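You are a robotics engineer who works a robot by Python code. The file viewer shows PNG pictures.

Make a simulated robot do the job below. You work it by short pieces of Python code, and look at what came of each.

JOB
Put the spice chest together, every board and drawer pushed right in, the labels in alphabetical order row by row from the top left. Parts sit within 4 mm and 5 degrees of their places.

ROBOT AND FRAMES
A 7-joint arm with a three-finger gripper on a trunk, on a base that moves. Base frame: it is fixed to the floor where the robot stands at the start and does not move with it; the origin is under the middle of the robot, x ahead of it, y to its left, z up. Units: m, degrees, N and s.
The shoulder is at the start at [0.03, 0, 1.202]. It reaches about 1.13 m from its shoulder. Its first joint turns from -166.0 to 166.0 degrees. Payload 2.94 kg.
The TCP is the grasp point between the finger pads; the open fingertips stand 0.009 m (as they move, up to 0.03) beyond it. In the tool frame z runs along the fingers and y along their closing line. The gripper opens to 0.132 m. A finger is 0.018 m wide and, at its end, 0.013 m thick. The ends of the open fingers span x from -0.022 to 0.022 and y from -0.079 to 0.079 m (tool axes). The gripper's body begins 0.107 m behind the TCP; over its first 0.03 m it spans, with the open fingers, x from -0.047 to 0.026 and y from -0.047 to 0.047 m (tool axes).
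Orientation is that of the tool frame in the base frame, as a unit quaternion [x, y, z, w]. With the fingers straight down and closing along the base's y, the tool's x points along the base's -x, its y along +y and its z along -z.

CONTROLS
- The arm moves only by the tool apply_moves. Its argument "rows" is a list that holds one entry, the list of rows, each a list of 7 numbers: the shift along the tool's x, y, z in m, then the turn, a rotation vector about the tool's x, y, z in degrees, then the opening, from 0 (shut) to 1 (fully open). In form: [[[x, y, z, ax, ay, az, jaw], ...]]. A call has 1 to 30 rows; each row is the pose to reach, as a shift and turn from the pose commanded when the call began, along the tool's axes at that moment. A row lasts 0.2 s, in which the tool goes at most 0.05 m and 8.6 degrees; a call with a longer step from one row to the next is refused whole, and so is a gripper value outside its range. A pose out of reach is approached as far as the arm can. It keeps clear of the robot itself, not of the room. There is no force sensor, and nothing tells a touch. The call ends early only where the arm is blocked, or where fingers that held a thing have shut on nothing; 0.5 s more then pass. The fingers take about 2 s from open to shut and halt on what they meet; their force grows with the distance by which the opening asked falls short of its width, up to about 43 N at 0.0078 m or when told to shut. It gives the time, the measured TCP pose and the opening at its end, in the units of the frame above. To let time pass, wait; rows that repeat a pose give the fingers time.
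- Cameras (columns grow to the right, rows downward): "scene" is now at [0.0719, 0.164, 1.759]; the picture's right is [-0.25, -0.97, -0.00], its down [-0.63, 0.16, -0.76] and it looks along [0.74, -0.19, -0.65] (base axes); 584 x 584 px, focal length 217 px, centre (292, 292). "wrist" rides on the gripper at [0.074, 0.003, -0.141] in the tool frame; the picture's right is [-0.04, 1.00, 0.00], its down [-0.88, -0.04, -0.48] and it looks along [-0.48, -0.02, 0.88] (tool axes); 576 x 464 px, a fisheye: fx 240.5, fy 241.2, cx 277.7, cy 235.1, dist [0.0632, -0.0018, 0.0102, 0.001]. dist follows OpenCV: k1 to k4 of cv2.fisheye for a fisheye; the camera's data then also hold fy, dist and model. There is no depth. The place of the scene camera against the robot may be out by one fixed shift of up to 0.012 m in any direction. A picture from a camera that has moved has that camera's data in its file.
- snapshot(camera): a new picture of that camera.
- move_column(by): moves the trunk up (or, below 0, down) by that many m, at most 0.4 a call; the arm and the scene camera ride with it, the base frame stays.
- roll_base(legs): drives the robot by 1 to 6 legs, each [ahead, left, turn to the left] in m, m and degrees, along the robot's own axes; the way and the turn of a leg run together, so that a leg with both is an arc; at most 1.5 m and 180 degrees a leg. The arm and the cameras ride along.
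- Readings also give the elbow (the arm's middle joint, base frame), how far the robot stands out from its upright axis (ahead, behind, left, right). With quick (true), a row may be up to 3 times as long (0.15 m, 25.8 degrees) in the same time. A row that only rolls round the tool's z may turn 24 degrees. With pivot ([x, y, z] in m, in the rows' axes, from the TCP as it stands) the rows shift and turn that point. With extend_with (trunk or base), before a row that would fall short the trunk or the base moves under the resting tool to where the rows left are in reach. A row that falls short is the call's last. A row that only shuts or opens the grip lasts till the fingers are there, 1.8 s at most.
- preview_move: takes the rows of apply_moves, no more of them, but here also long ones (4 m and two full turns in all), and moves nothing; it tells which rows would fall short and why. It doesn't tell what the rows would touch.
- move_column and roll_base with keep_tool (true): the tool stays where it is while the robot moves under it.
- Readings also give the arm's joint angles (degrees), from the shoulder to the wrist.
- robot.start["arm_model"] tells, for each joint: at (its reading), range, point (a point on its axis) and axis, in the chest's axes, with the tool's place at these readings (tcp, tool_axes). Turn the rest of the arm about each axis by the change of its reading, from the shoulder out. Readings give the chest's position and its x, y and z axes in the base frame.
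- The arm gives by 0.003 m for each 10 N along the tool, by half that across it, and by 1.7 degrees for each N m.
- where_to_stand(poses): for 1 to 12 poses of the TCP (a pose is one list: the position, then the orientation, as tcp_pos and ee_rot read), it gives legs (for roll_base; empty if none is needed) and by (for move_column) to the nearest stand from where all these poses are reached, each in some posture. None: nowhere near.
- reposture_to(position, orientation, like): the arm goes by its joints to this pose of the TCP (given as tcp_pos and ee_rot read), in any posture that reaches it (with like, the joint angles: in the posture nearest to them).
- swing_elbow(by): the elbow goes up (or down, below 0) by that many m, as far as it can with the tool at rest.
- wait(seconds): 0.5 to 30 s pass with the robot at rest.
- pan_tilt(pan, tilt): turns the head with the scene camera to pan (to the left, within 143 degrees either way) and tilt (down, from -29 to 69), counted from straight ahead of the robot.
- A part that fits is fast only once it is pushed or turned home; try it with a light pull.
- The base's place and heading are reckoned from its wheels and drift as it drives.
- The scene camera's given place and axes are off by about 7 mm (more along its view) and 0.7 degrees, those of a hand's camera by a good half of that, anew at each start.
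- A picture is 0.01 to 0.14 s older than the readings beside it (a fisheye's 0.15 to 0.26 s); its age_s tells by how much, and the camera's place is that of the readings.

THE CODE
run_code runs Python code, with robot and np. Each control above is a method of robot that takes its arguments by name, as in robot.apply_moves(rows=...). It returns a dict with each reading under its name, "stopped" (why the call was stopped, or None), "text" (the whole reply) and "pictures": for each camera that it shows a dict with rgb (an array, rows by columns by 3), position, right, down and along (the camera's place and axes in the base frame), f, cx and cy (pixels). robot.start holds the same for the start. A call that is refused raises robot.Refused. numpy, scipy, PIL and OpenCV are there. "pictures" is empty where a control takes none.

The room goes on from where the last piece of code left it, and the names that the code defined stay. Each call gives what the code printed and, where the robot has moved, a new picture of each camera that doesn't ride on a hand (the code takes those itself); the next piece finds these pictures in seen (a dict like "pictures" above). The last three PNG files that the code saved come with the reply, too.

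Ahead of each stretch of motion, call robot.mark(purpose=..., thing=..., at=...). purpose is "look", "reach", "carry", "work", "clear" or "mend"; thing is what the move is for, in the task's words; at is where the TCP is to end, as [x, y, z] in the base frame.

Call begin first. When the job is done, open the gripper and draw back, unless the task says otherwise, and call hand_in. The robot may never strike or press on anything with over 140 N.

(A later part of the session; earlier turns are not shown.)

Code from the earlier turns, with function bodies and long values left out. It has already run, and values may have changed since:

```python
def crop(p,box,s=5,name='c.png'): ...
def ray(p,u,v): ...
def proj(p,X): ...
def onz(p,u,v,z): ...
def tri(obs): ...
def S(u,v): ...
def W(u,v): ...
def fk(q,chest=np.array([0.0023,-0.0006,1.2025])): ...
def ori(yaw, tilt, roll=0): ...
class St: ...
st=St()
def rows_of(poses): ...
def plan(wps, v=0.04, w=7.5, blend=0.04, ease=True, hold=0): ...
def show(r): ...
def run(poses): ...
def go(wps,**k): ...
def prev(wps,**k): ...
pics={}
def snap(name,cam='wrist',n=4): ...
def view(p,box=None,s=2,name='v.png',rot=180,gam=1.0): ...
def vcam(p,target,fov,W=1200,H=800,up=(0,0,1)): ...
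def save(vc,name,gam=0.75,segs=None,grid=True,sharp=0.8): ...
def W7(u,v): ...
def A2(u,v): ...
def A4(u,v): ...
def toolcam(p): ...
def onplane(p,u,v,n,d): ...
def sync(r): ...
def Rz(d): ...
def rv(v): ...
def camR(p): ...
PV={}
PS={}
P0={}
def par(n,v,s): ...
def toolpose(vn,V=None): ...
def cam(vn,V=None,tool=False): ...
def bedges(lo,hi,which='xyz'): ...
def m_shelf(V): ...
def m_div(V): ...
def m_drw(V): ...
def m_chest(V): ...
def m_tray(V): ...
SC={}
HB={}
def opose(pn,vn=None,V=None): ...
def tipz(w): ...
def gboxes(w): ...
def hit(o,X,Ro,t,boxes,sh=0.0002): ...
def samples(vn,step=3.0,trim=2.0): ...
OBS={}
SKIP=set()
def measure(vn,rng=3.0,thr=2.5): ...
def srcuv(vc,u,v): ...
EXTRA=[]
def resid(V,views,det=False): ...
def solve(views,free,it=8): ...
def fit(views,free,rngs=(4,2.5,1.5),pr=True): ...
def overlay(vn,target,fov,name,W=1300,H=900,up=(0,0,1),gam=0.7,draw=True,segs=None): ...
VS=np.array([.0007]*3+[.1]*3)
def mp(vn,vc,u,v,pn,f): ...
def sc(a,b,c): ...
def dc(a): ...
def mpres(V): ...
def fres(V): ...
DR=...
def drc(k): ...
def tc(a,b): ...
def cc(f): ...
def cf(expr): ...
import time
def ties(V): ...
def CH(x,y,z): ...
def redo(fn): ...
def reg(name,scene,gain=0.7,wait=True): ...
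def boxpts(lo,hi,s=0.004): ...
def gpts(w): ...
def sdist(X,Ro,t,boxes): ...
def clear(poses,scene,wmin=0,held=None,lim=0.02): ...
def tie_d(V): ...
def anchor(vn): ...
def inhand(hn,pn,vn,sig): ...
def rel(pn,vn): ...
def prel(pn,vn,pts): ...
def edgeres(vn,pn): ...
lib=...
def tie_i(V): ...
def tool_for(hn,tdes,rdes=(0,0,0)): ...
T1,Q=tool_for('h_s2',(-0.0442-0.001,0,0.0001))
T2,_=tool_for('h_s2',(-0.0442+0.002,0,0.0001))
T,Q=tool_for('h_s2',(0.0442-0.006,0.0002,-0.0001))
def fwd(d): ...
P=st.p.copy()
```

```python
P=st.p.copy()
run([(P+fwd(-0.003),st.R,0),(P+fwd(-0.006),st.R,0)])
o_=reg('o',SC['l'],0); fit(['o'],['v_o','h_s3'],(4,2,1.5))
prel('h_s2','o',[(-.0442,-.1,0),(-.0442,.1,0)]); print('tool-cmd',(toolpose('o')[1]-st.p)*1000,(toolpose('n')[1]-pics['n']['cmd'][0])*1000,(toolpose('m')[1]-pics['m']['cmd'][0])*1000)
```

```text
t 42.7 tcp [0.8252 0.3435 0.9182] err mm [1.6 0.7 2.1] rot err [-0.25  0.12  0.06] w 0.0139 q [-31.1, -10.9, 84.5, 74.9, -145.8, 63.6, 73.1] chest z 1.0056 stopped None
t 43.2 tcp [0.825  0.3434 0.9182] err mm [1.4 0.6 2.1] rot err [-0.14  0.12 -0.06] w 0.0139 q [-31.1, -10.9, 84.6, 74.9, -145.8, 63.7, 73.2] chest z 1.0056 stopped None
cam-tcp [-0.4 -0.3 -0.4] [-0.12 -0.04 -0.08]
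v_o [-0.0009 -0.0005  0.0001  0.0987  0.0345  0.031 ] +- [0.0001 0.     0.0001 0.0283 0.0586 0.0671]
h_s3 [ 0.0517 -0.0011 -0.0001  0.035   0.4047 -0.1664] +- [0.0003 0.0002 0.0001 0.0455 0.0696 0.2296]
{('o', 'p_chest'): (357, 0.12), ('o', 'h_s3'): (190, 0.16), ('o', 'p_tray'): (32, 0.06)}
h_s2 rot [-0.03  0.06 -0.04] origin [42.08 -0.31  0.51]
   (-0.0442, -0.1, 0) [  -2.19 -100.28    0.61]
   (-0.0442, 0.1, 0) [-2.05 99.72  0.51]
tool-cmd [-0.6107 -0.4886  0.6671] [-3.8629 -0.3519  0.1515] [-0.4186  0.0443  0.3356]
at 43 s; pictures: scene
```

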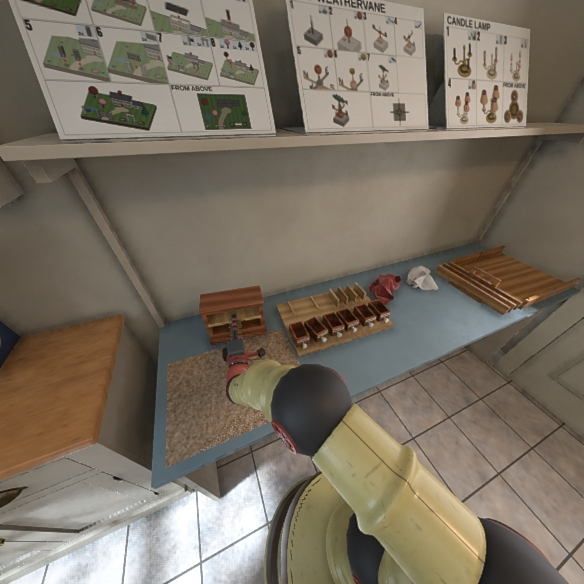

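```python
P=st.p.copy()
robot.mark(purpose='work',thing='shelf board',at=(P+fwd(0.003)).tolist())
run([(P+fwd(0.004),st.R,0),(P+fwd(0.008),st.R,0),(P+fwd(0.011),st.R,0)])
reg('p',SC['l'],0); fit(['p'],['v_p','h_s3'],(4,2,1.5))
prel('h_s2','p',[(-.0442,-.1,0),(-.0442,.1,0)]); print('tool-cmd',(toolpose('p')[1]-st.p)*1000)
overlay('p',CH(0,-0.01,0),95,'v1.png',1600,1100,gam=0.55,draw=True);
```

```text
t 44.1 tcp [0.8311 0.3443 0.9191] err mm [-3.5  1.3  3. ] rot err [ 0.04 -0.05 -0.  ] w 0.0139 q [-30.5, -9.4, 84.0, 73.3, -146.1, 63.1, 73.0] chest z 1.0059 stopped None
t 44.6 tcp [0.8311 0.3443 0.919 ] err mm [-3.5  1.3  2.9] rot err [ 0.04 -0.16 -0.  ] w 0.0139 q [-30.5, -9.4, 84.1, 73.3, -146.2, 63.1, 73.1] chest z 1.0059 stopped None
cam-tcp [-3.5  1.4  0.6] [-0.06 -0.22 -0.1 ]
v_p [-0.0011 -0.0007  0.0006  0.0344  0.0446 -0.0344] +- [0.0003 0.0002 0.0002 0.0485 0.0839 0.0907]
h_s3 [ 0.0499 -0.0007  0.0001 -0.0583  0.2899 -0.219 ] +- [0.0009 0.0004 0.0001 0.063  0.1428 0.6526]
{('p', 'p_chest'): (128, 0.12), ('p', 'h_s3'): (149, 0.16), ('p', 'p_tray'): (26, 0.12)}
h_s2 rot [ 0.01 -0.16 -0.09] origin [49.08  0.85  2.19]
   (-0.0442, -0.1, 0) [  4.72 -99.08   2.05]
   (-0.0442, 0.1, 0) [  5.04 100.92   2.09]
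tool-cmd [-4.6263  0.6461  2.1508]
at 45 s; pictures: scene, v1.png
```

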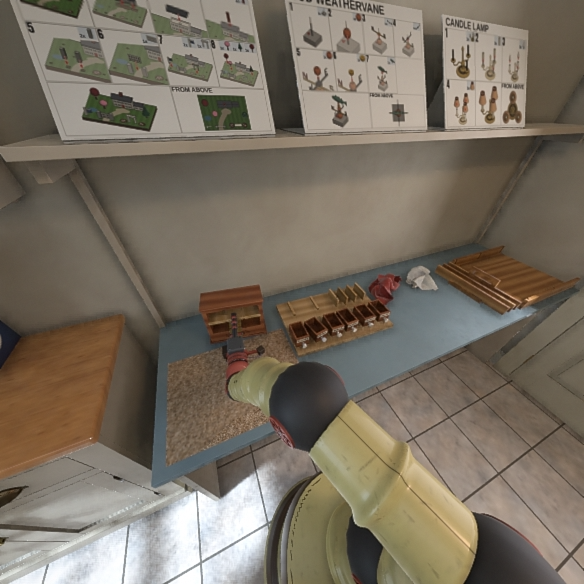

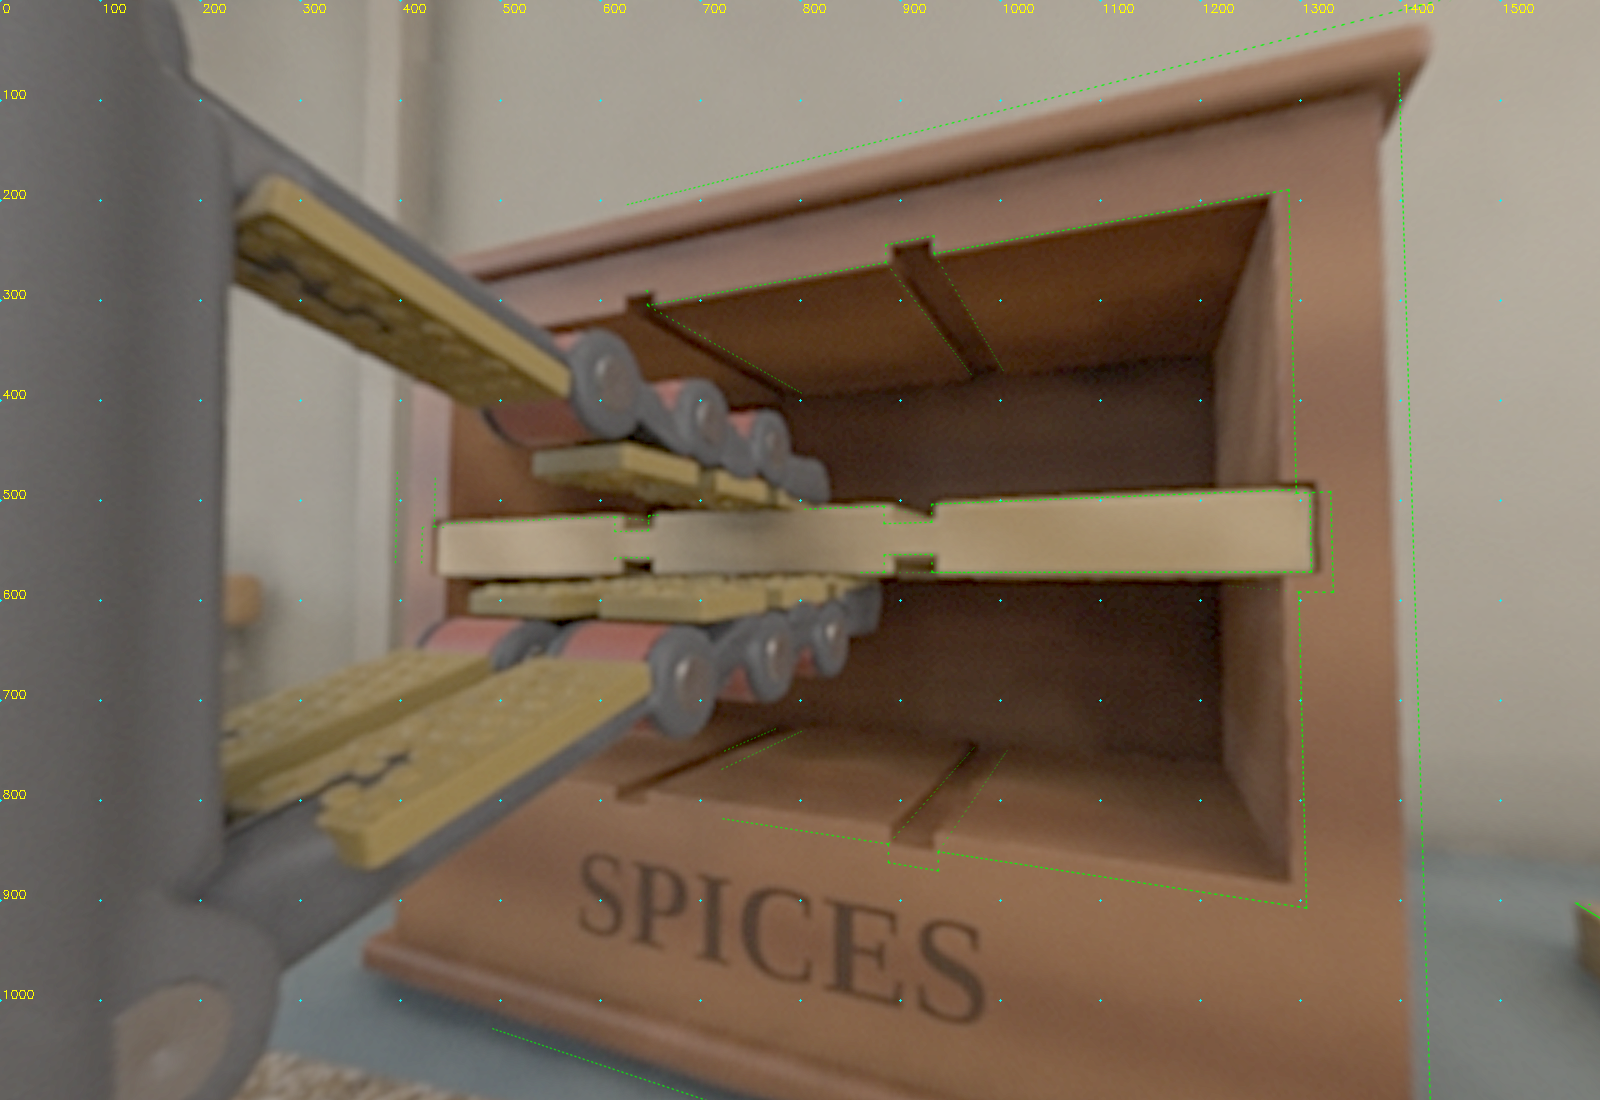

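```python
P=st.p.copy()
run([(P+fwd(-0.003),st.R,0),(P+fwd(-0.006),st.R,0),(P+fwd(-0.0085),st.R,0)])
# earlier views keep the old chest pose
def newchest(tag):
    old='p_chest_'+tag; PV[old]=PV['p_chest'].copy(); P0[old]=P0['p_chest'].copy(); PS[old]=PS['p_chest'].copy()
    for vn in SC:
        SC[vn]=[(m,old if pn=='p_chest' else pn) for m,pn in SC[vn]]
        if vn in OBS and ('chest','p_chest') in OBS[vn]: OBS[vn]['chest',old]=OBS[vn].pop(('chest','p_chest'))
    par('p_chest',PV[old],np.array([.003,.002,.0001,0,0,.5]))
newchest('0')
reg('q',[('chest','p_chest'),('shelf','h_s3'),('tray','p_tray')],0); P0['v_q']=PV['v_o'].copy(); PS['v_q']=VS*.5
fit(['q'],['v_q','h_s3','p_chest'],(5,3,1.5))
prel('h_s2','q',[(-.0442,-.1,0),(-.0442,.1,0)]); print('tool-cmd',(toolpose('q')[1]-st.p)*1000)
overlay('q',CH(0,-0.01,0),95,'v1.png',1600,1100,gam=0.55,draw=True);
```

```text
t 45.5 tcp [0.8275 0.3432 0.9162] err mm [1.4 0.3 0.1] rot err [ 0.04 -0.16 -0.  ] w 0.0139 q [-31.0, -10.3, 84.4, 74.3, -145.9, 63.7, 73.2] chest z 1.0054 stopped None
t 46.0 tcp [0.8274 0.3431 0.9163] err mm [1.3 0.2 0.2] rot err [-0.02 -0.11  0.06] w 0.0139 q [-30.9, -10.3, 84.4, 74.4, -146.0, 63.7, 73.2] chest z 1.0055 stopped None
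cam-tcp [-0.6  1.3 -0.3] [ 0.01 -0.1  -0.02]
v_q [-0.0009 -0.0008  0.0005  0.003   0.0155  0.0238] +- [0.0003 0.0003 0.0001 0.0268 0.0445 0.0484]
h_s3 [ 0.0517 -0.0012  0.0001 -0.0148  0.3735 -0.1746] +- [0.0003 0.0002 0.0001 0.0469 0.0729 0.2269]
p_chest [0.835  0.3421 0.9166 0.     0.     0.9354] +- [0.0004 0.0003 0.0001 0.     0.     0.1029]
{('q', 'p_chest'): (357, 0.12), ('q', 'h_s3'): (191, 0.18), ('q', 'p_tray'): (30, 0.1)}
h_s2 rot [-0.   -0.09  0.15] origin [42.26 -0.03  0.29]
   (-0.0442, -0.1, 0) [  -1.67 -100.14    0.23]
   (-0.0442, 0.1, 0) [-2.2  99.86  0.22]
tool-cmd [-0.7352  0.0642  0.3839]
at 46 s; pictures: scene, v1.png
```

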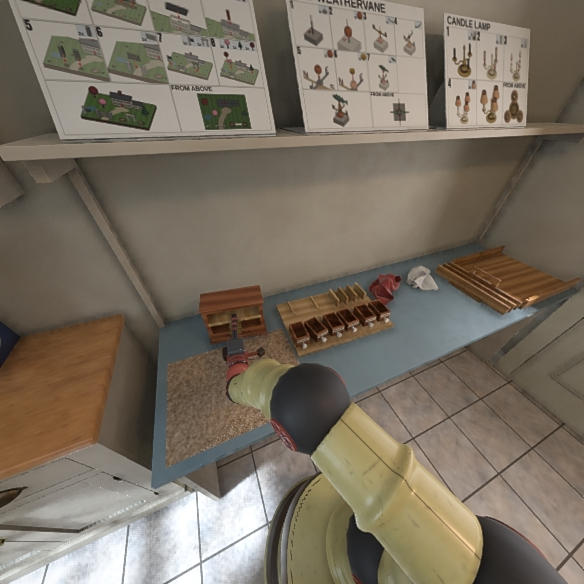

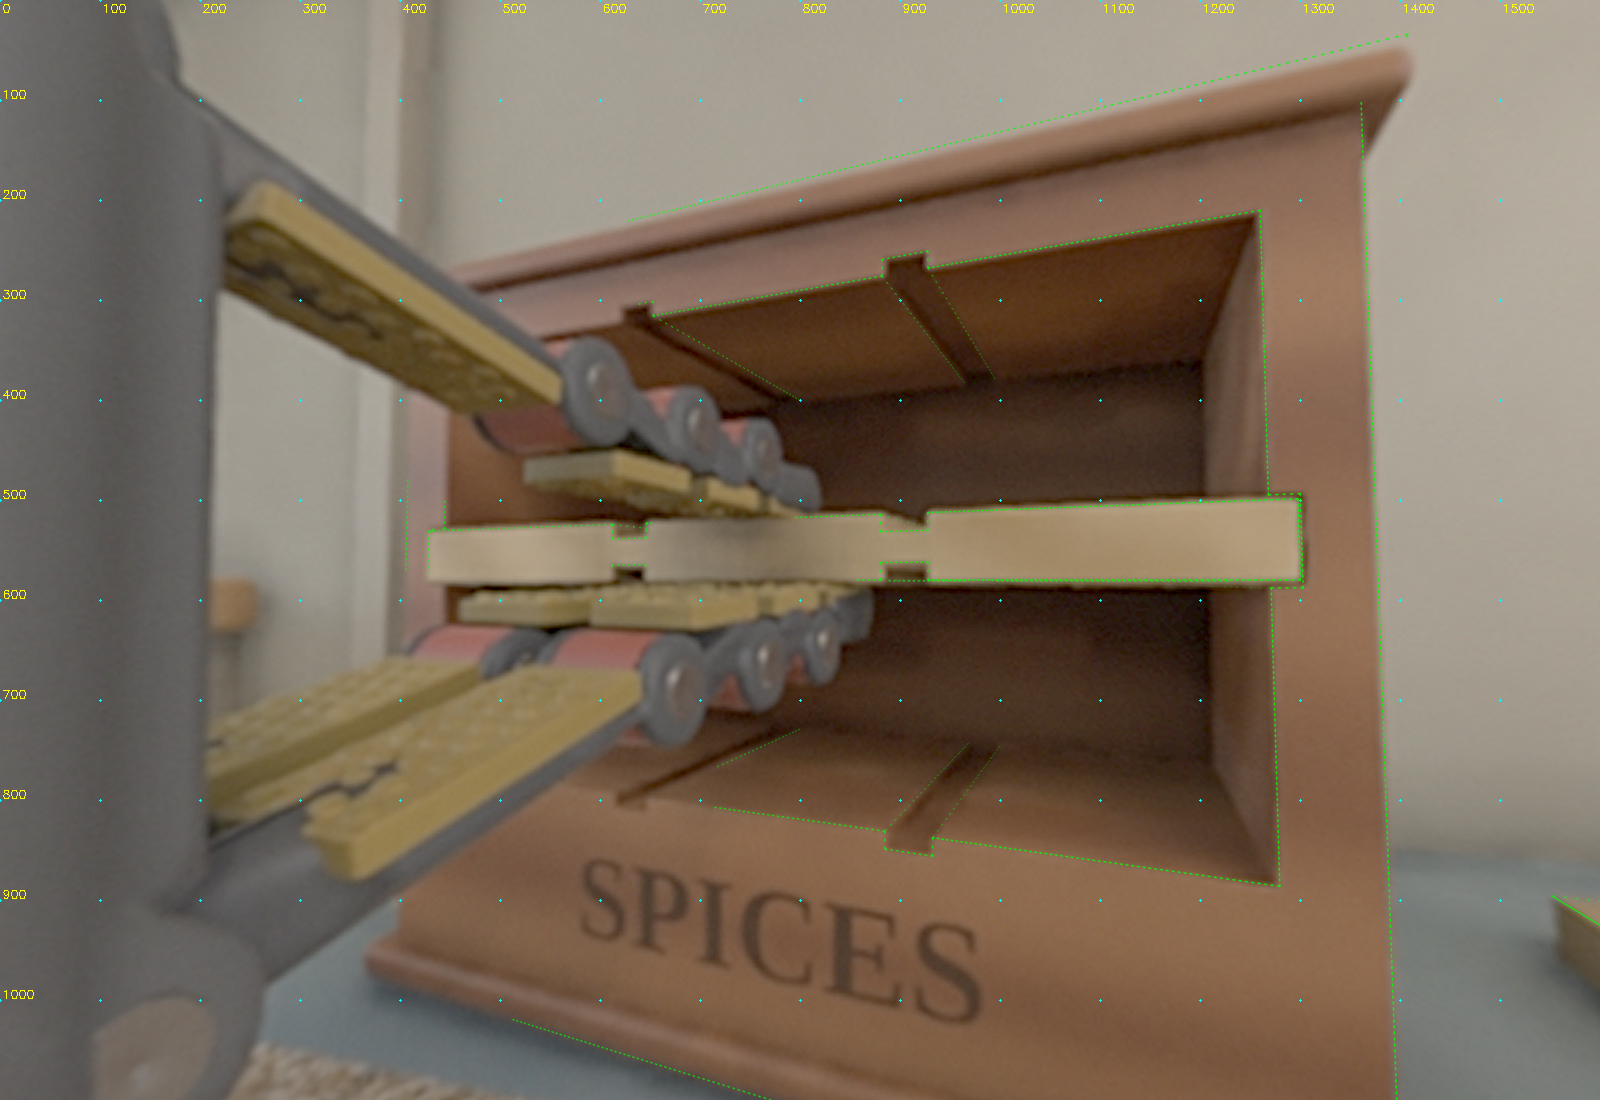

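```python
P=st.p+fwd(0.0034)
robot.mark(purpose='work',thing='shelf board',at=P.tolist())
run([(P,st.R,0)])
robot.mark(purpose='clear',thing='shelf board',at=(P+fwd(-0.05)).tolist())
run([(P,st.R,0.19),(P+fwd(-0.012),st.R,0.19),(P+fwd(-0.034),st.R,0.19),(P+fwd(-0.05),st.R,0.19)])
# parts inside the chest are posed in the chest's frame (names starting c_)
lib=lib.replace("    if pn.startswith('h_'):\n        Ro=HB","    if pn.startswith('c_'):\n        cn=[p_ for m_,p_ in SC.get(vn,[]) if m_=='chest']; Rc,tc=opose(cn[0] if cn else 'p_chest',None,V); return Rc@Ro,tc+Rc@t\n    if pn.startswith('h_'):\n        Ro=HB"); redo('opose')
par('c_shelf',[0.0448,0,-0.0007,0,0,0],np.array([.002,.0007,.0005,0,0,.3]))
INCH=[('chest','p_chest'),('shelf','c_shelf')]
ONTRAY=[('tray','p_tray')]+[('div','p_d%d'%i) for i in(1,2,3,4)]+[('drw','p_'+n) for n in DR]
TILT=48
def divgrasp(pn,depth=0.024):
    Ro,t=opose(pn); Q=ori(PV[pn][5],TILT,0); corner=Ro@[-0.044,0,0]+t
    lat=Ro@[0,0,-0.015]; lat[2]=0
    return corner+lat+Q.apply([0,0,depth-0.029]),Q
G,Q=divgrasp('p_d1'); pre=G+Q.apply([0,0,-0.04]); print(G,pre)
wp=[((0.765,0.27,0.96),ori(2,28,-60),0.19),((0.79,0.10,0.965),ori(5,TILT,-15),0.19),((0.845,-0.11,0.935),Q,0.19),(pre,Q,0.19,0.03)]
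res=clear(plan(wp),INCH+ONTRAY,lim=0.03); r=prev(wp)
res=clear([(G,Q,0.19),(G,Q,0.19)],ONTRAY,lim=0.03)
sv=snap('s1','scene'); save(vcam(sv,st.p+[-0.1,0,0],30),'v1.png')
```

```text
t 46.6 tcp [0.8299 0.343  0.9162] err mm [0.4 0.1 0.1] rot err [ 0.04 -0.16 -0.  ] w 0.0139 q [-30.7, -9.9, 84.3, 73.9, -146.2, 63.6, 73.2] chest z 1.0054 stopped None
t 48.5 tcp [0.781  0.3422 0.9156] err mm [ 1.5  0.1 -0.5] rot err [-0.02  0.01 -0.06] w 0.0251 q [-34.3, -15.9, 85.8, 81.1, -143.1, 66.7, 73.3] chest z 1.0055 stopped None
[ 0.8999 -0.1301  0.8664] [ 0.8733 -0.1331  0.8961]
clearances mm {('fingers', 'c_shelf'): (27.3, 1), ('fingers', 'p_chest'): (28.0, 8), ('fingers', 'p_mac'): (29.3, 19), ('fingers', 'p_nut'): (20.5, 21), ('fingers', 'p_d1'): (17.5, 21), ('fingers', 'p_d2'): (26.2, 21)} rows 21
21 every row is in reach
clearances mm {('fingers', 'p_clo'): (-2.8, 1), ('body', 'p_clo'): (6.9, 1), ('fingers', 'p_tray'): (12.5, 1), ('fingers', 'p_d1'): (8.7, 2), ('fingers', 'p_d2'): (13.1, 1), ('fingers', 'p_nut'): (20.5, 1), ('fingers', 'table'): (25.5, 2), ('body', 'p_nut'): (27.9, 2)} rows 2
at 48 s; pictures: scene, v1.png
```

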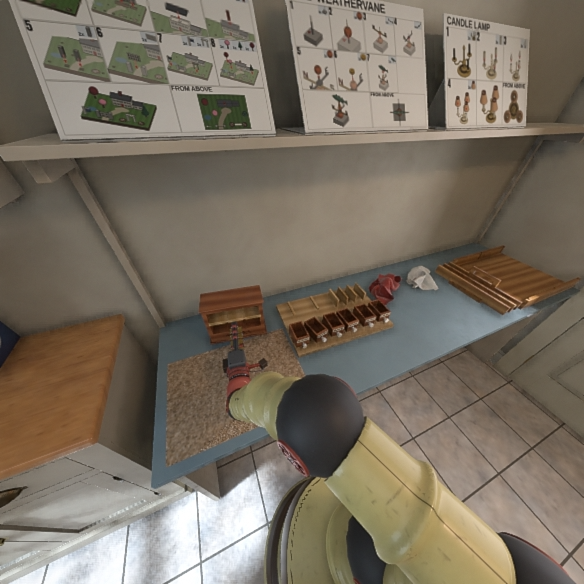

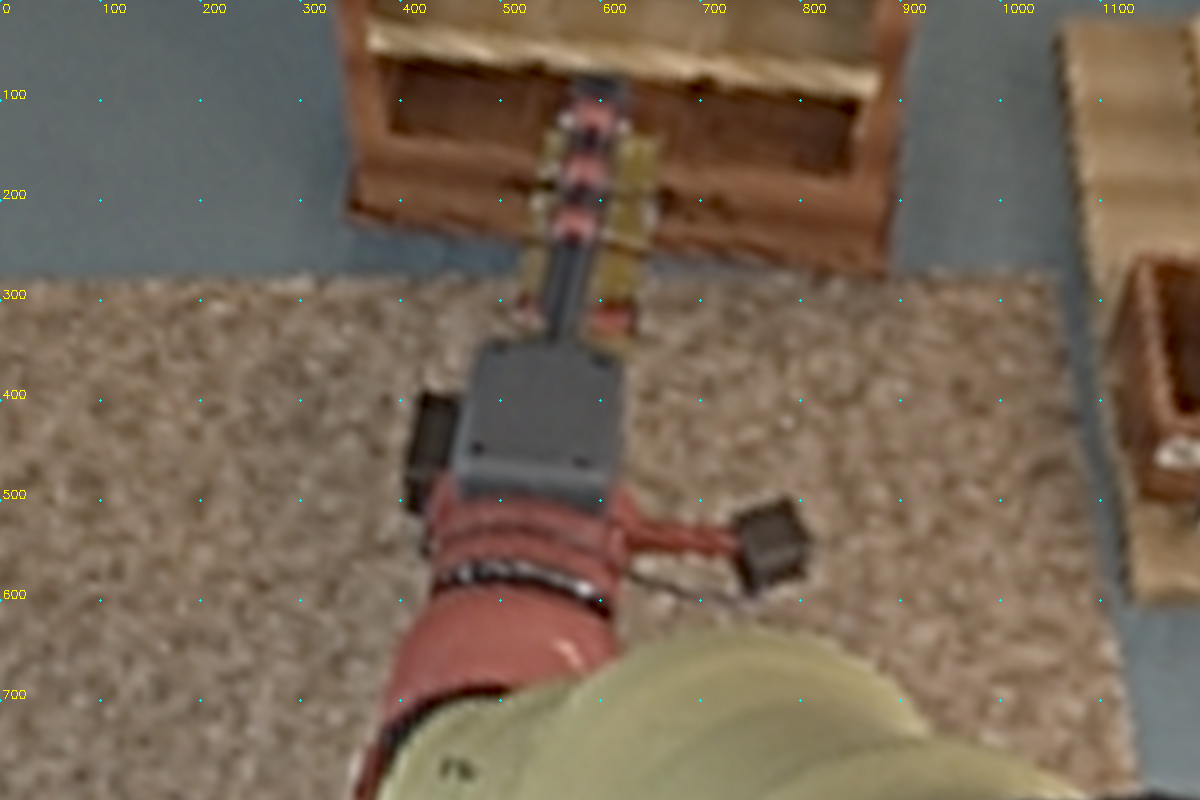

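```python
robot.mark(purpose='reach',thing='first divider board',at=G.tolist())
go(wp)
reg('r',ONTRAY,0); fit(['r'],['v_r'],(4,2,1.5)); print('tool-cmd',(toolpose('r')[1]-st.p)*1000)
view(pics['r'],None,2,'v.png'); overlay('r',(0.92,-0.15,0.84),70,'v1.png',1400,1000);
```

```text
t 53.7 tcp [ 0.8726 -0.133   0.8999] err mm [-0.7  0.1  3.8] rot err [ 0.12 -0.13 -0.04] w 0.0251 q [27.4, 20.3, 19.1, 95.6, -108.5, -23.2, 83.7] chest z 1.0074 stopped None
t 54.2 tcp [ 0.8725 -0.133   0.8999] err mm [-0.8  0.1  3.8] rot err [ 0.12 -0.13 -0.04] w 0.0251 q [27.4, 20.3, 19.1, 95.6, -108.5, -23.3, 83.7] chest z 1.0074 stopped None
cam-tcp [-0.6  0.5  2.9] [-0.05 -0.21  0.09]
v_r [-0.0004  0.0017 -0.0013 -0.1787  0.1514 -0.0572] +- [0.     0.     0.0001 0.0197 0.0332 0.0171]
{('r', 'p_tray'): (85, 0.57), ('r', 'p_d1'): (58, 0.52), ('r', 'p_d2'): (34, 0.2), ('r', 'p_d3'): (67, 0.36), ('r', 'p_d4'): (37, 0.53), ('r', 'p_clo'): (36, 0.48), ('r', 'p_pep'): (133, 0.22), ('r', 'p_mac'): (260, 0.37), ('r', 'p_nut'): (242, 0.37), ('r', 'p_all'): (83, 0.35), ('r', 'p_gin'): (65, 1.72)}
tool-cmd [-1.0533  2.0127  1.944 ]
at 54 s; pictures: scene, v.png, v1.png
```

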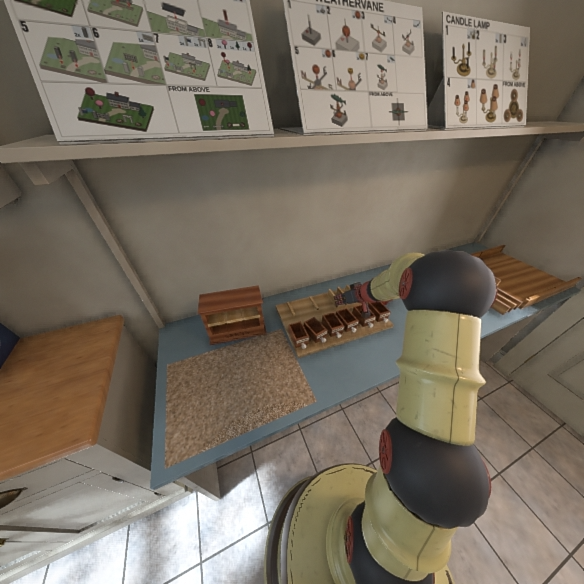

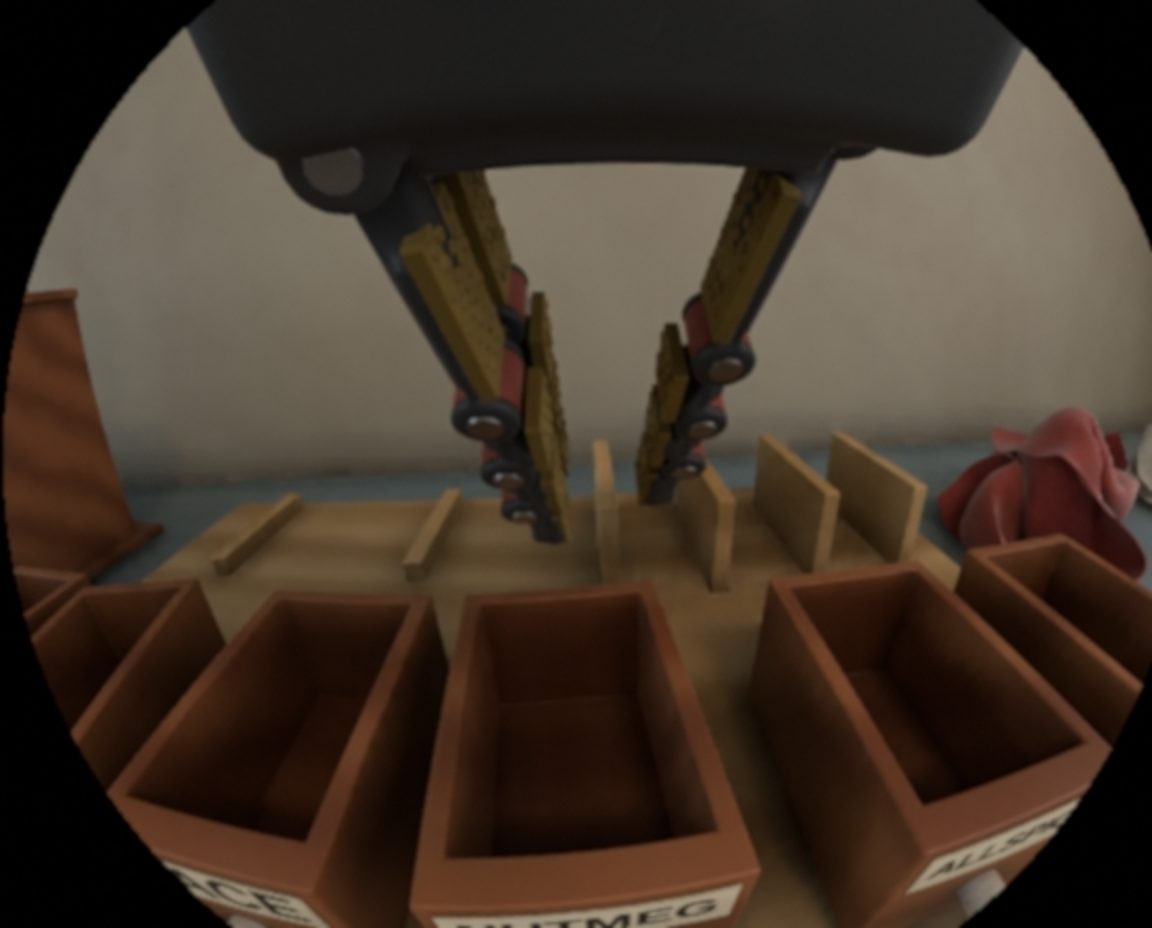

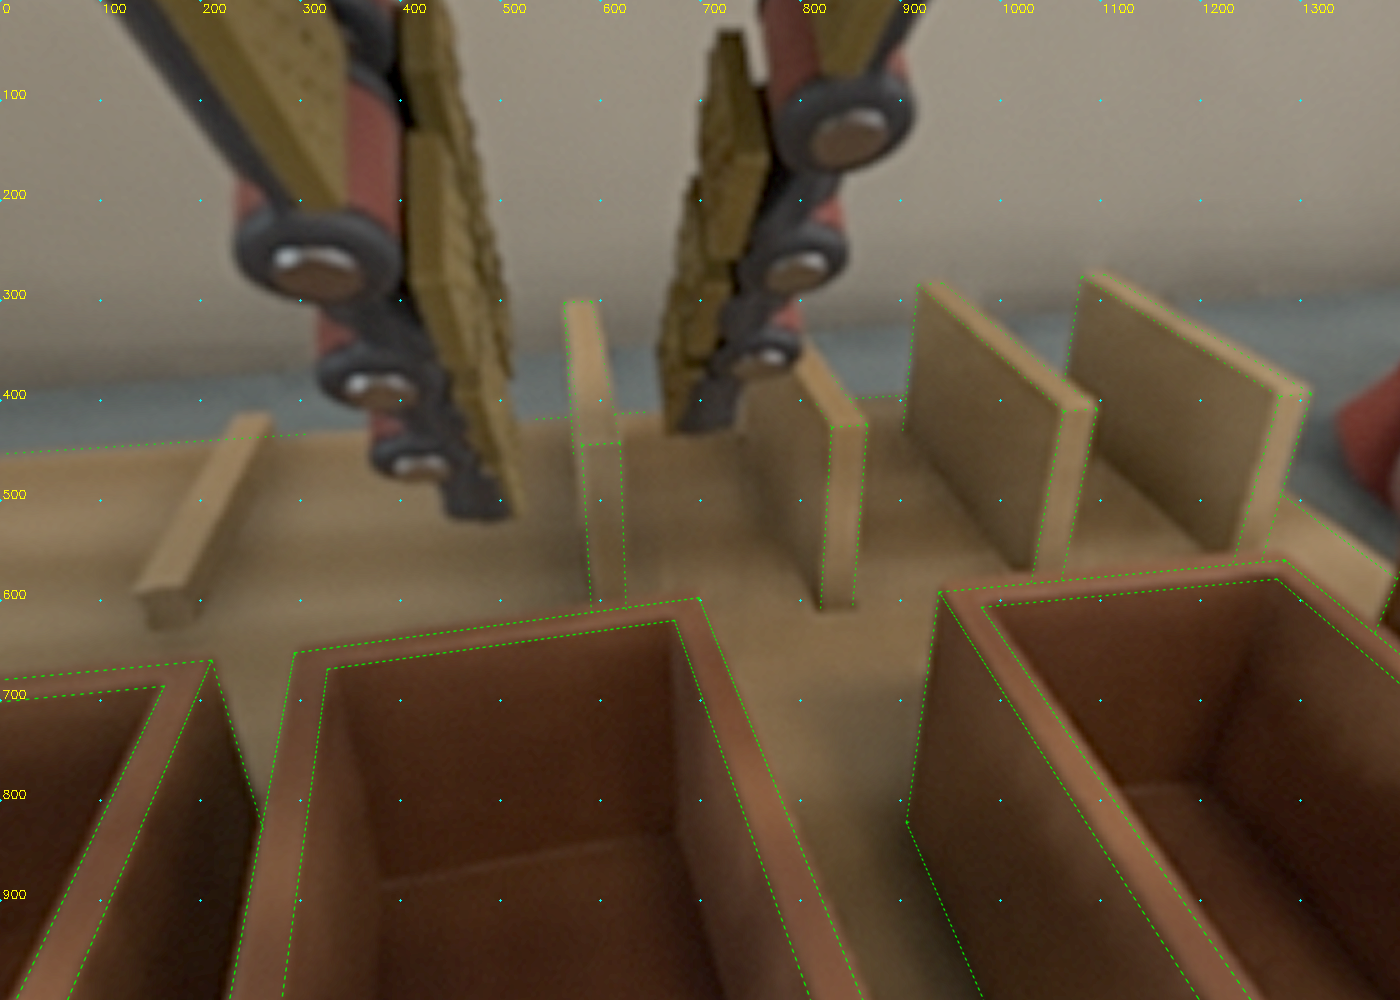

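```python
SC['m']=[('chest','p_chest_0'),('shelf','h_s2'),('tray','p_tray')]
GV=list('abcdefghijmr')
fr=['mount','odo','intr','fing','shelf','div','drw','tray','chest','topb','p_shelf','p_tray','p_chest_0','p_s2','h_s1','h_s2']+['p_d%d'%i for i in(1,2,3,4)]+['p_'+n for n in DR]+['v_'+n for n in GV]
old0=PV['p_chest_0'].copy()
print(EXTRA)
EXTRA[3]=lambda V:np.array([(V['shelf'][0]-0.0888)/0.0003])
EXTRA[4]=lambda V:np.array([(V['p_s2'][2]-V['shelf'][2]/2-V['p_chest_0'][2]-V['chest'][11])/0.0005])
t0=time.time(); SD=fit(GV,fr,(2.5,1.5,1.5),False); print(time.time()-t0)
for n in SD: print(n,PV[n])
PV['p_chest']+=PV['p_chest_0']-old0; P0['p_chest']=PV['p_chest'].copy()
print({k:v for k,v in resid(PV,['r'],True).items()})
```

```text
[<function <lambda> at 0x7f01782e4f40>, <function <lambda> at 0x7f01782e59e0>, <function ties at 0x7f01782e5bc0>, <function <lambda> at 0x7f01782e5120>, <function <lambda> at 0x7f0178094d60>, <function tie_d at 0x7f0178094e00>, <function <lambda> at 0x7f01782b56c0>, <function tie_i at 0x7f017832c860>]
44.476399660110474
mount [-0.0003  0.0028  0.0053  0.2171  0.4728  0.1642]
odo [-0.0004  0.0006  0.0306]
intr [-0.0032 -0.0017 -1.4482 -0.3558  0.0011]
fing [ 0.0084  0.0129  0.008  -0.0192 -0.0507 -0.0703  0.0666]
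shelf [0.0884 0.2002 0.0135 0.0335 0.0096 0.0035]
div [0.0879 0.0075 0.048 ]
drw [0.0885 0.0561 0.0474 0.0047 0.009  0.05   0.0062 0.0214]
tray [0.2998 0.4593]
chest [ 0.0963  0.0571  0.0071  0.0046  0.0334  0.0096  0.0035  0.1109  0.0996  0.088   0.0722  0.0784  0.004  -0.108  -0.114   0.112 ]
topb [0.0991 0.0051 0.1159 0.0042 0.1176]
p_shelf [0.9448 0.0299 0.8361 0.     0.     6.4372]
p_tray [0.9858 0.1551 0.8171 0.     0.     6.4413]
p_chest_0 [0.8327 0.3412 0.9168 0.     0.     1.1058]
p_s2 [0.8436 0.3409 1.0029 0.     0.     0.5848]
h_s1 [-0.0002 -0.0002 -0.0232 -0.2109 -0.0315 -0.1422]
h_s2 [ 0.052  -0.0013 -0.     -0.0876  0.4164  0.0676]
p_d1 [ 0.9472 -0.1255  0.8628 -0.048   0.      6.4626]
p_d2 [ 0.9531 -0.1754  0.8628 -0.3653  0.      6.4273]
p_d3 [ 0.9586 -0.2248  0.8628 -0.2383  0.      6.4484]
p_d4 [ 0.9644 -0.2743  0.8628 -0.9217  0.      6.4077]
p_clo [0.7271 0.0931 0.8414 0.     0.     6.7305]
p_pep [ 0.7364  0.0092  0.8414  0.      0.     19.382 ]
p_mac [ 0.7449 -0.0637  0.8414  0.      0.      6.4427]
p_nut [ 0.7552 -0.1362  0.8414  0.      0.     10.7687]
p_all [ 0.7623 -0.2201  0.8416  0.      0.      6.4007]
p_gin [ 0.7729 -0.2989  0.8416  0.      0.      6.2972]
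v_a [-0.0004  0.0006 -0.0033  0.1303 -0.0993 -0.0545]
v_b [-0.0003 -0.0002  0.0002  0.0266 -0.0436  0.002 ]
v_c [ 0.0006 -0.0006  0.0006 -0.0111  0.2029  0.0781]
v_d [ 0.001  -0.0005 -0.0001 -0.0531  0.0162  0.038 ]
v_e [0.0016 0.0009 0.0014 0.0587 0.0712 0.0359]
v_f [ 0.0008  0.0002 -0.0066  0.0466  0.0652 -0.0158]
v_g [ 0.0006  0.0004 -0.0002  0.0415  0.0321 -0.0202]
v_h [-0.0003 -0.0008  0.0008 -0.0358  0.0054  0.0201]
v_i [-0.0006  0.      0.0009 -0.0482 -0.0348 -0.0081]
v_j [ 0.0002 -0.0003  0.0004  0.0382 -0.0378  0.0425]
v_m [-0.0003  0.0001 -0.0001  0.0257  0.0035 -0.0425]
v_r [-0.0002  0.0011 -0.0016  0.071   0.0376 -0.104 ]
{('r', 'p_tray'): (98, 0.09), ('r', 'p_d1'): (55, 0.35), ('r', 'p_d2'): (35, 0.19), ('r', 'p_d3'): (69, 0.13), ('r', 'p_d4'): (66, 0.13), ('r', 'p_clo'): (36, 0.25), ('r', 'p_pep'): (133, 0.13), ('r', 'p_mac'): (272, 0.22), ('r', 'p_nut'): (309, 0.19), ('r', 'p_all'): (298, 0.2), ('r', 'p_gin'): (138, 0.14)}
at 54 s; pictures: none, as the robot has not moved
```

```python
for i in(1,2,3,4): PV['p_d%d'%i][3]=0; PV['p_d%d'%i][5]=6.44
PV['chest'][2]=0.0077
anchor('r'); G,Q=divgrasp('p_d1')
robot.mark(purpose='reach',thing='first divider board',at=G.tolist())
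run(plan([(G,Q,0.15)],v=0.018)+[(G,Q,0.0)])
def without(sc,*ns): return [x for x in sc if x[1] not in ns]
reg('s',ONTRAY,0); SKIP.add(('s','p_d1')); fit(['s'],['v_s'],(4,2,1.5)); print('tool-cmd',(toolpose('s')[1]-st.p)*1000)
HB['h_d1']=ori(0,TILT,0).inv().as_matrix(); inhand('h_d1','p_d1','s',[.0005,.0005,.0005,.5,.2,.5])
overlay('s',G+[0.02,0,-0.01],50,'v1.png',1200,1000,draw=False);
```

```text
t 56.5 tcp [ 0.9001 -0.1331  0.8681] err mm [-0.1 -2.3  1.6] rot err [-0.3   0.21  0.08] w 0.0079 q [26.1, 25.1, 19.5, 91.5, -106.9, -21.8, 82.6] chest z 1.0074 stopped None
t 57.0 tcp [ 0.9001 -0.1331  0.8682] err mm [-0.1 -2.3  1.7] rot err [-0.3   0.21  0.08] w 0.0079 q [26.1, 25.1, 19.5, 91.5, -106.9, -21.8, 82.6] chest z 1.0074 stopped None
cam-tcp [ 0.2 -1.   1. ] [-0.26  0.22  0.09]
v_s [-0.0009  0.0009 -0.0012  0.0628  0.1023 -0.013 ] +- [0.0001 0.     0.     0.0106 0.0196 0.0153]
{('s', 'p_tray'): (88, 0.12), ('s', 'p_d2'): (50, 0.22), ('s', 'p_d3'): (76, 0.12), ('s', 'p_d4'): (66, 0.16), ('s', 'p_pep'): (63, 0.29), ('s', 'p_mac'): (263, 0.36), ('s', 'p_nut'): (364, 0.3), ('s', 'p_all'): (306, 0.26), ('s', 'p_gin'): (75, 0.25)}
tool-cmd [-0.8581 -0.5938  0.1301]
h_d1 [ 0.0483  0.0004 -0.0036  0.179  -0.3401 -0.0734]
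at 57 s; pictures: scene, v1.png
```

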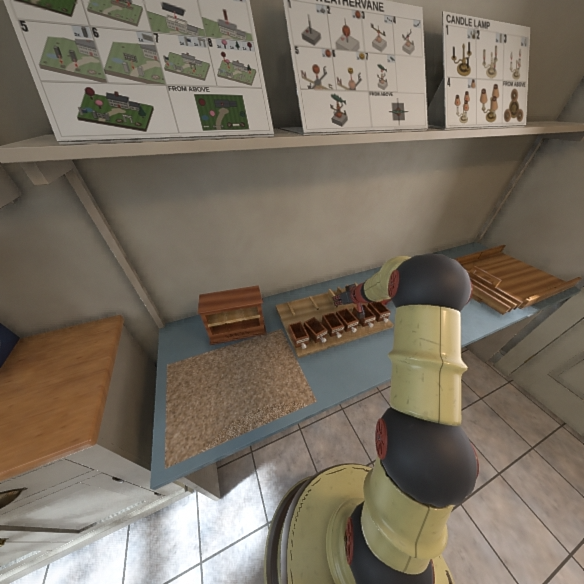

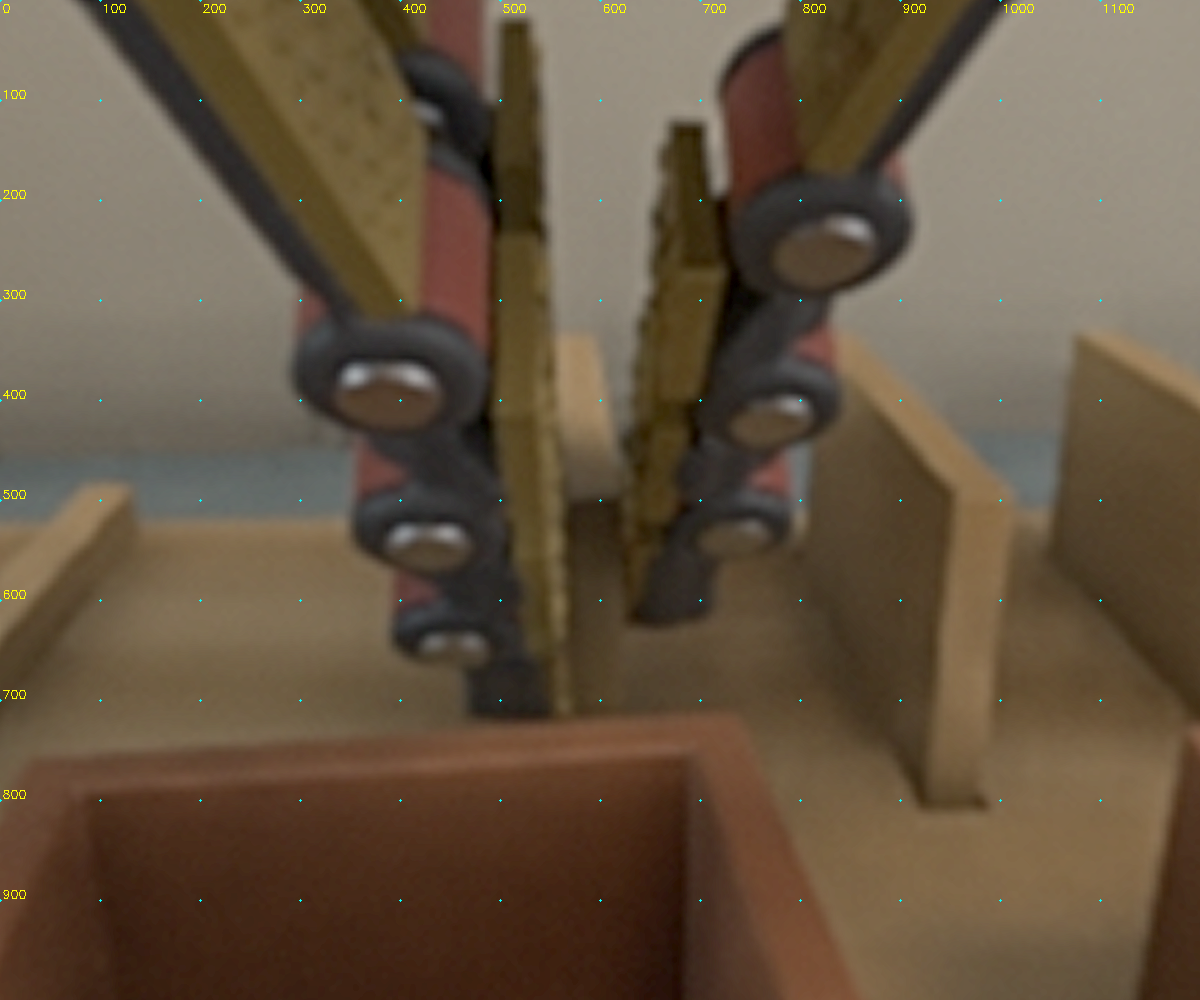

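```python
anchor('s'); PV['div'][2]=0.056
for i,e_ in enumerate(m_div(PV)[0]): print(i,(e_*1000).round().tolist())
ONTRAY=without(ONTRAY,'p_d1')
def carry_div(hn,y,ztop,gap=0.007):
    T,Qc=tool_for(hn,(-0.044-gap,y,ztop)); P=st.p.copy(); Q0=st.R
    zc=max(0.955,T[2])
    return T,[(P+[0,0,0.018],Q0,0,0.012),(np.array([P[0]-0.012,P[1]+0.005,0.945]),Q0,0),((0.75,0.12,zc+0.005),ori(3,TILT,0),0),((T[0]-0.012,0.21,zc-0.005 if T[2]<0.95 else zc),Qc,0),(T+fwd(-0.012),Qc,0),(T,Qc,0,0.012)]
T,wp=carry_div('h_d1',0.0334,-0.0043)
res=clear(plan(wp),INCH+ONTRAY,0.008,('div','h_d1')); r=prev(wp)
if 'every row is in reach' in r['text']:
    robot.mark(purpose='carry',thing='first divider board',at=T.tolist())
    go(wp); reg('t',INCH+[('tray','p_tray'),('drw','p_clo'),('div','h_d1')],0); SKIP.add(('t','h_d1'))
    fit(['t'],['v_t','c_shelf'],(4,2,1.5)); print('tool-cmd',(toolpose('t')[1]-st.p)*1000)
    prel('h_d1','t',[(.044,0,0),(.044,0,-.056)])
    overlay('t',CH(0,0.02,-0.01),60,'v1.png',1400,1100,gam=0.55); vt1=overlay('t',CH(-0.03,0.0334,-0.025),25,'v2.png',1000,1200,gam=0.5,draw=False)
```

```text
0 [[-44.0, -4.0, -56.0], [44.0, -4.0, -56.0]]
1 [[-44.0, -4.0, 0.0], [44.0, -4.0, 0.0]]
2 [[-44.0, 4.0, -56.0], [44.0, 4.0, -56.0]]
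3 [[-44.0, 4.0, 0.0], [44.0, 4.0, 0.0]]
4 [[-44.0, -4.0, -56.0], [-44.0, 4.0, -56.0]]
5 [[-44.0, -4.0, 0.0], [-44.0, 4.0, 0.0]]
6 [[44.0, -4.0, -56.0], [44.0, 4.0, -56.0]]
7 [[44.0, -4.0, 0.0], [44.0, 4.0, 0.0]]
8 [[-44.0, -4.0, -56.0], [-44.0, -4.0, 0.0]]
9 [[-44.0, 4.0, -56.0], [-44.0, 4.0, 0.0]]
10 [[44.0, -4.0, -56.0], [44.0, -4.0, 0.0]]
11 [[44.0, 4.0, -56.0], [44.0, 4.0, 0.0]]
clearances mm {('fingers', 'p_tray'): (16.6, 1), ('held', 'p_tray'): (-4.7, 1), ('held', 'table'): (5.6, 1), ('held', 'p_chest'): (7.0, 20), ('held', 'c_shelf'): (7.6, 20)} rows 20
20 every row is in reach
t 61.5 tcp [0.7367 0.3749 0.9185] err mm [1.6 2.1 2.1] rot err [ 0.   -0.28 -0.27] w 0.0079 q [-34.5, 5.6, 21.2, 113.7, -83.5, 22.0, 109.4] chest z 1.0081 stopped None
t 62.0 tcp [0.7375 0.3766 0.9174] err mm [2.4 3.8 1. ] rot err [ 0.07 -0.28 -0.12] w 0.0079 q [-34.6, 5.7, 21.3, 113.6, -83.6, 22.1, 109.6] chest z 1.0081 stopped None
cam-tcp [1.4 3.1 0.1] [-0.02 -0.23 -0.12]
v_t [-0.0016 -0.0006 -0.0008  0.0632 -0.0324  0.0528] +- [0.0002 0.0002 0.0002 0.0378 0.0478 0.0593]
c_shelf [ 0.0459 -0.0006 -0.0004  0.      0.      0.0656] +- [0.001  0.0005 0.0003 0.     0.     0.2868]
{('t', 'p_chest'): (134, 0.13), ('t', 'c_shelf'): (34, 0.15), ('t', 'p_tray'): (86, 0.16), ('t', 'p_clo'): (115, 0.31)}
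tool-cmd [ 0.2291  2.755  -0.3643]
h_d1 rot [ 0.08 -0.28 -0.07] origin [-50.7   36.1   -4.43]
   (0.044, 0, 0) [-6.71 36.04 -4.21]
   (0.044, 0, -0.056) [ -6.43  36.12 -60.21]
at 62 s; pictures: scene, v1.png, v2.png
```

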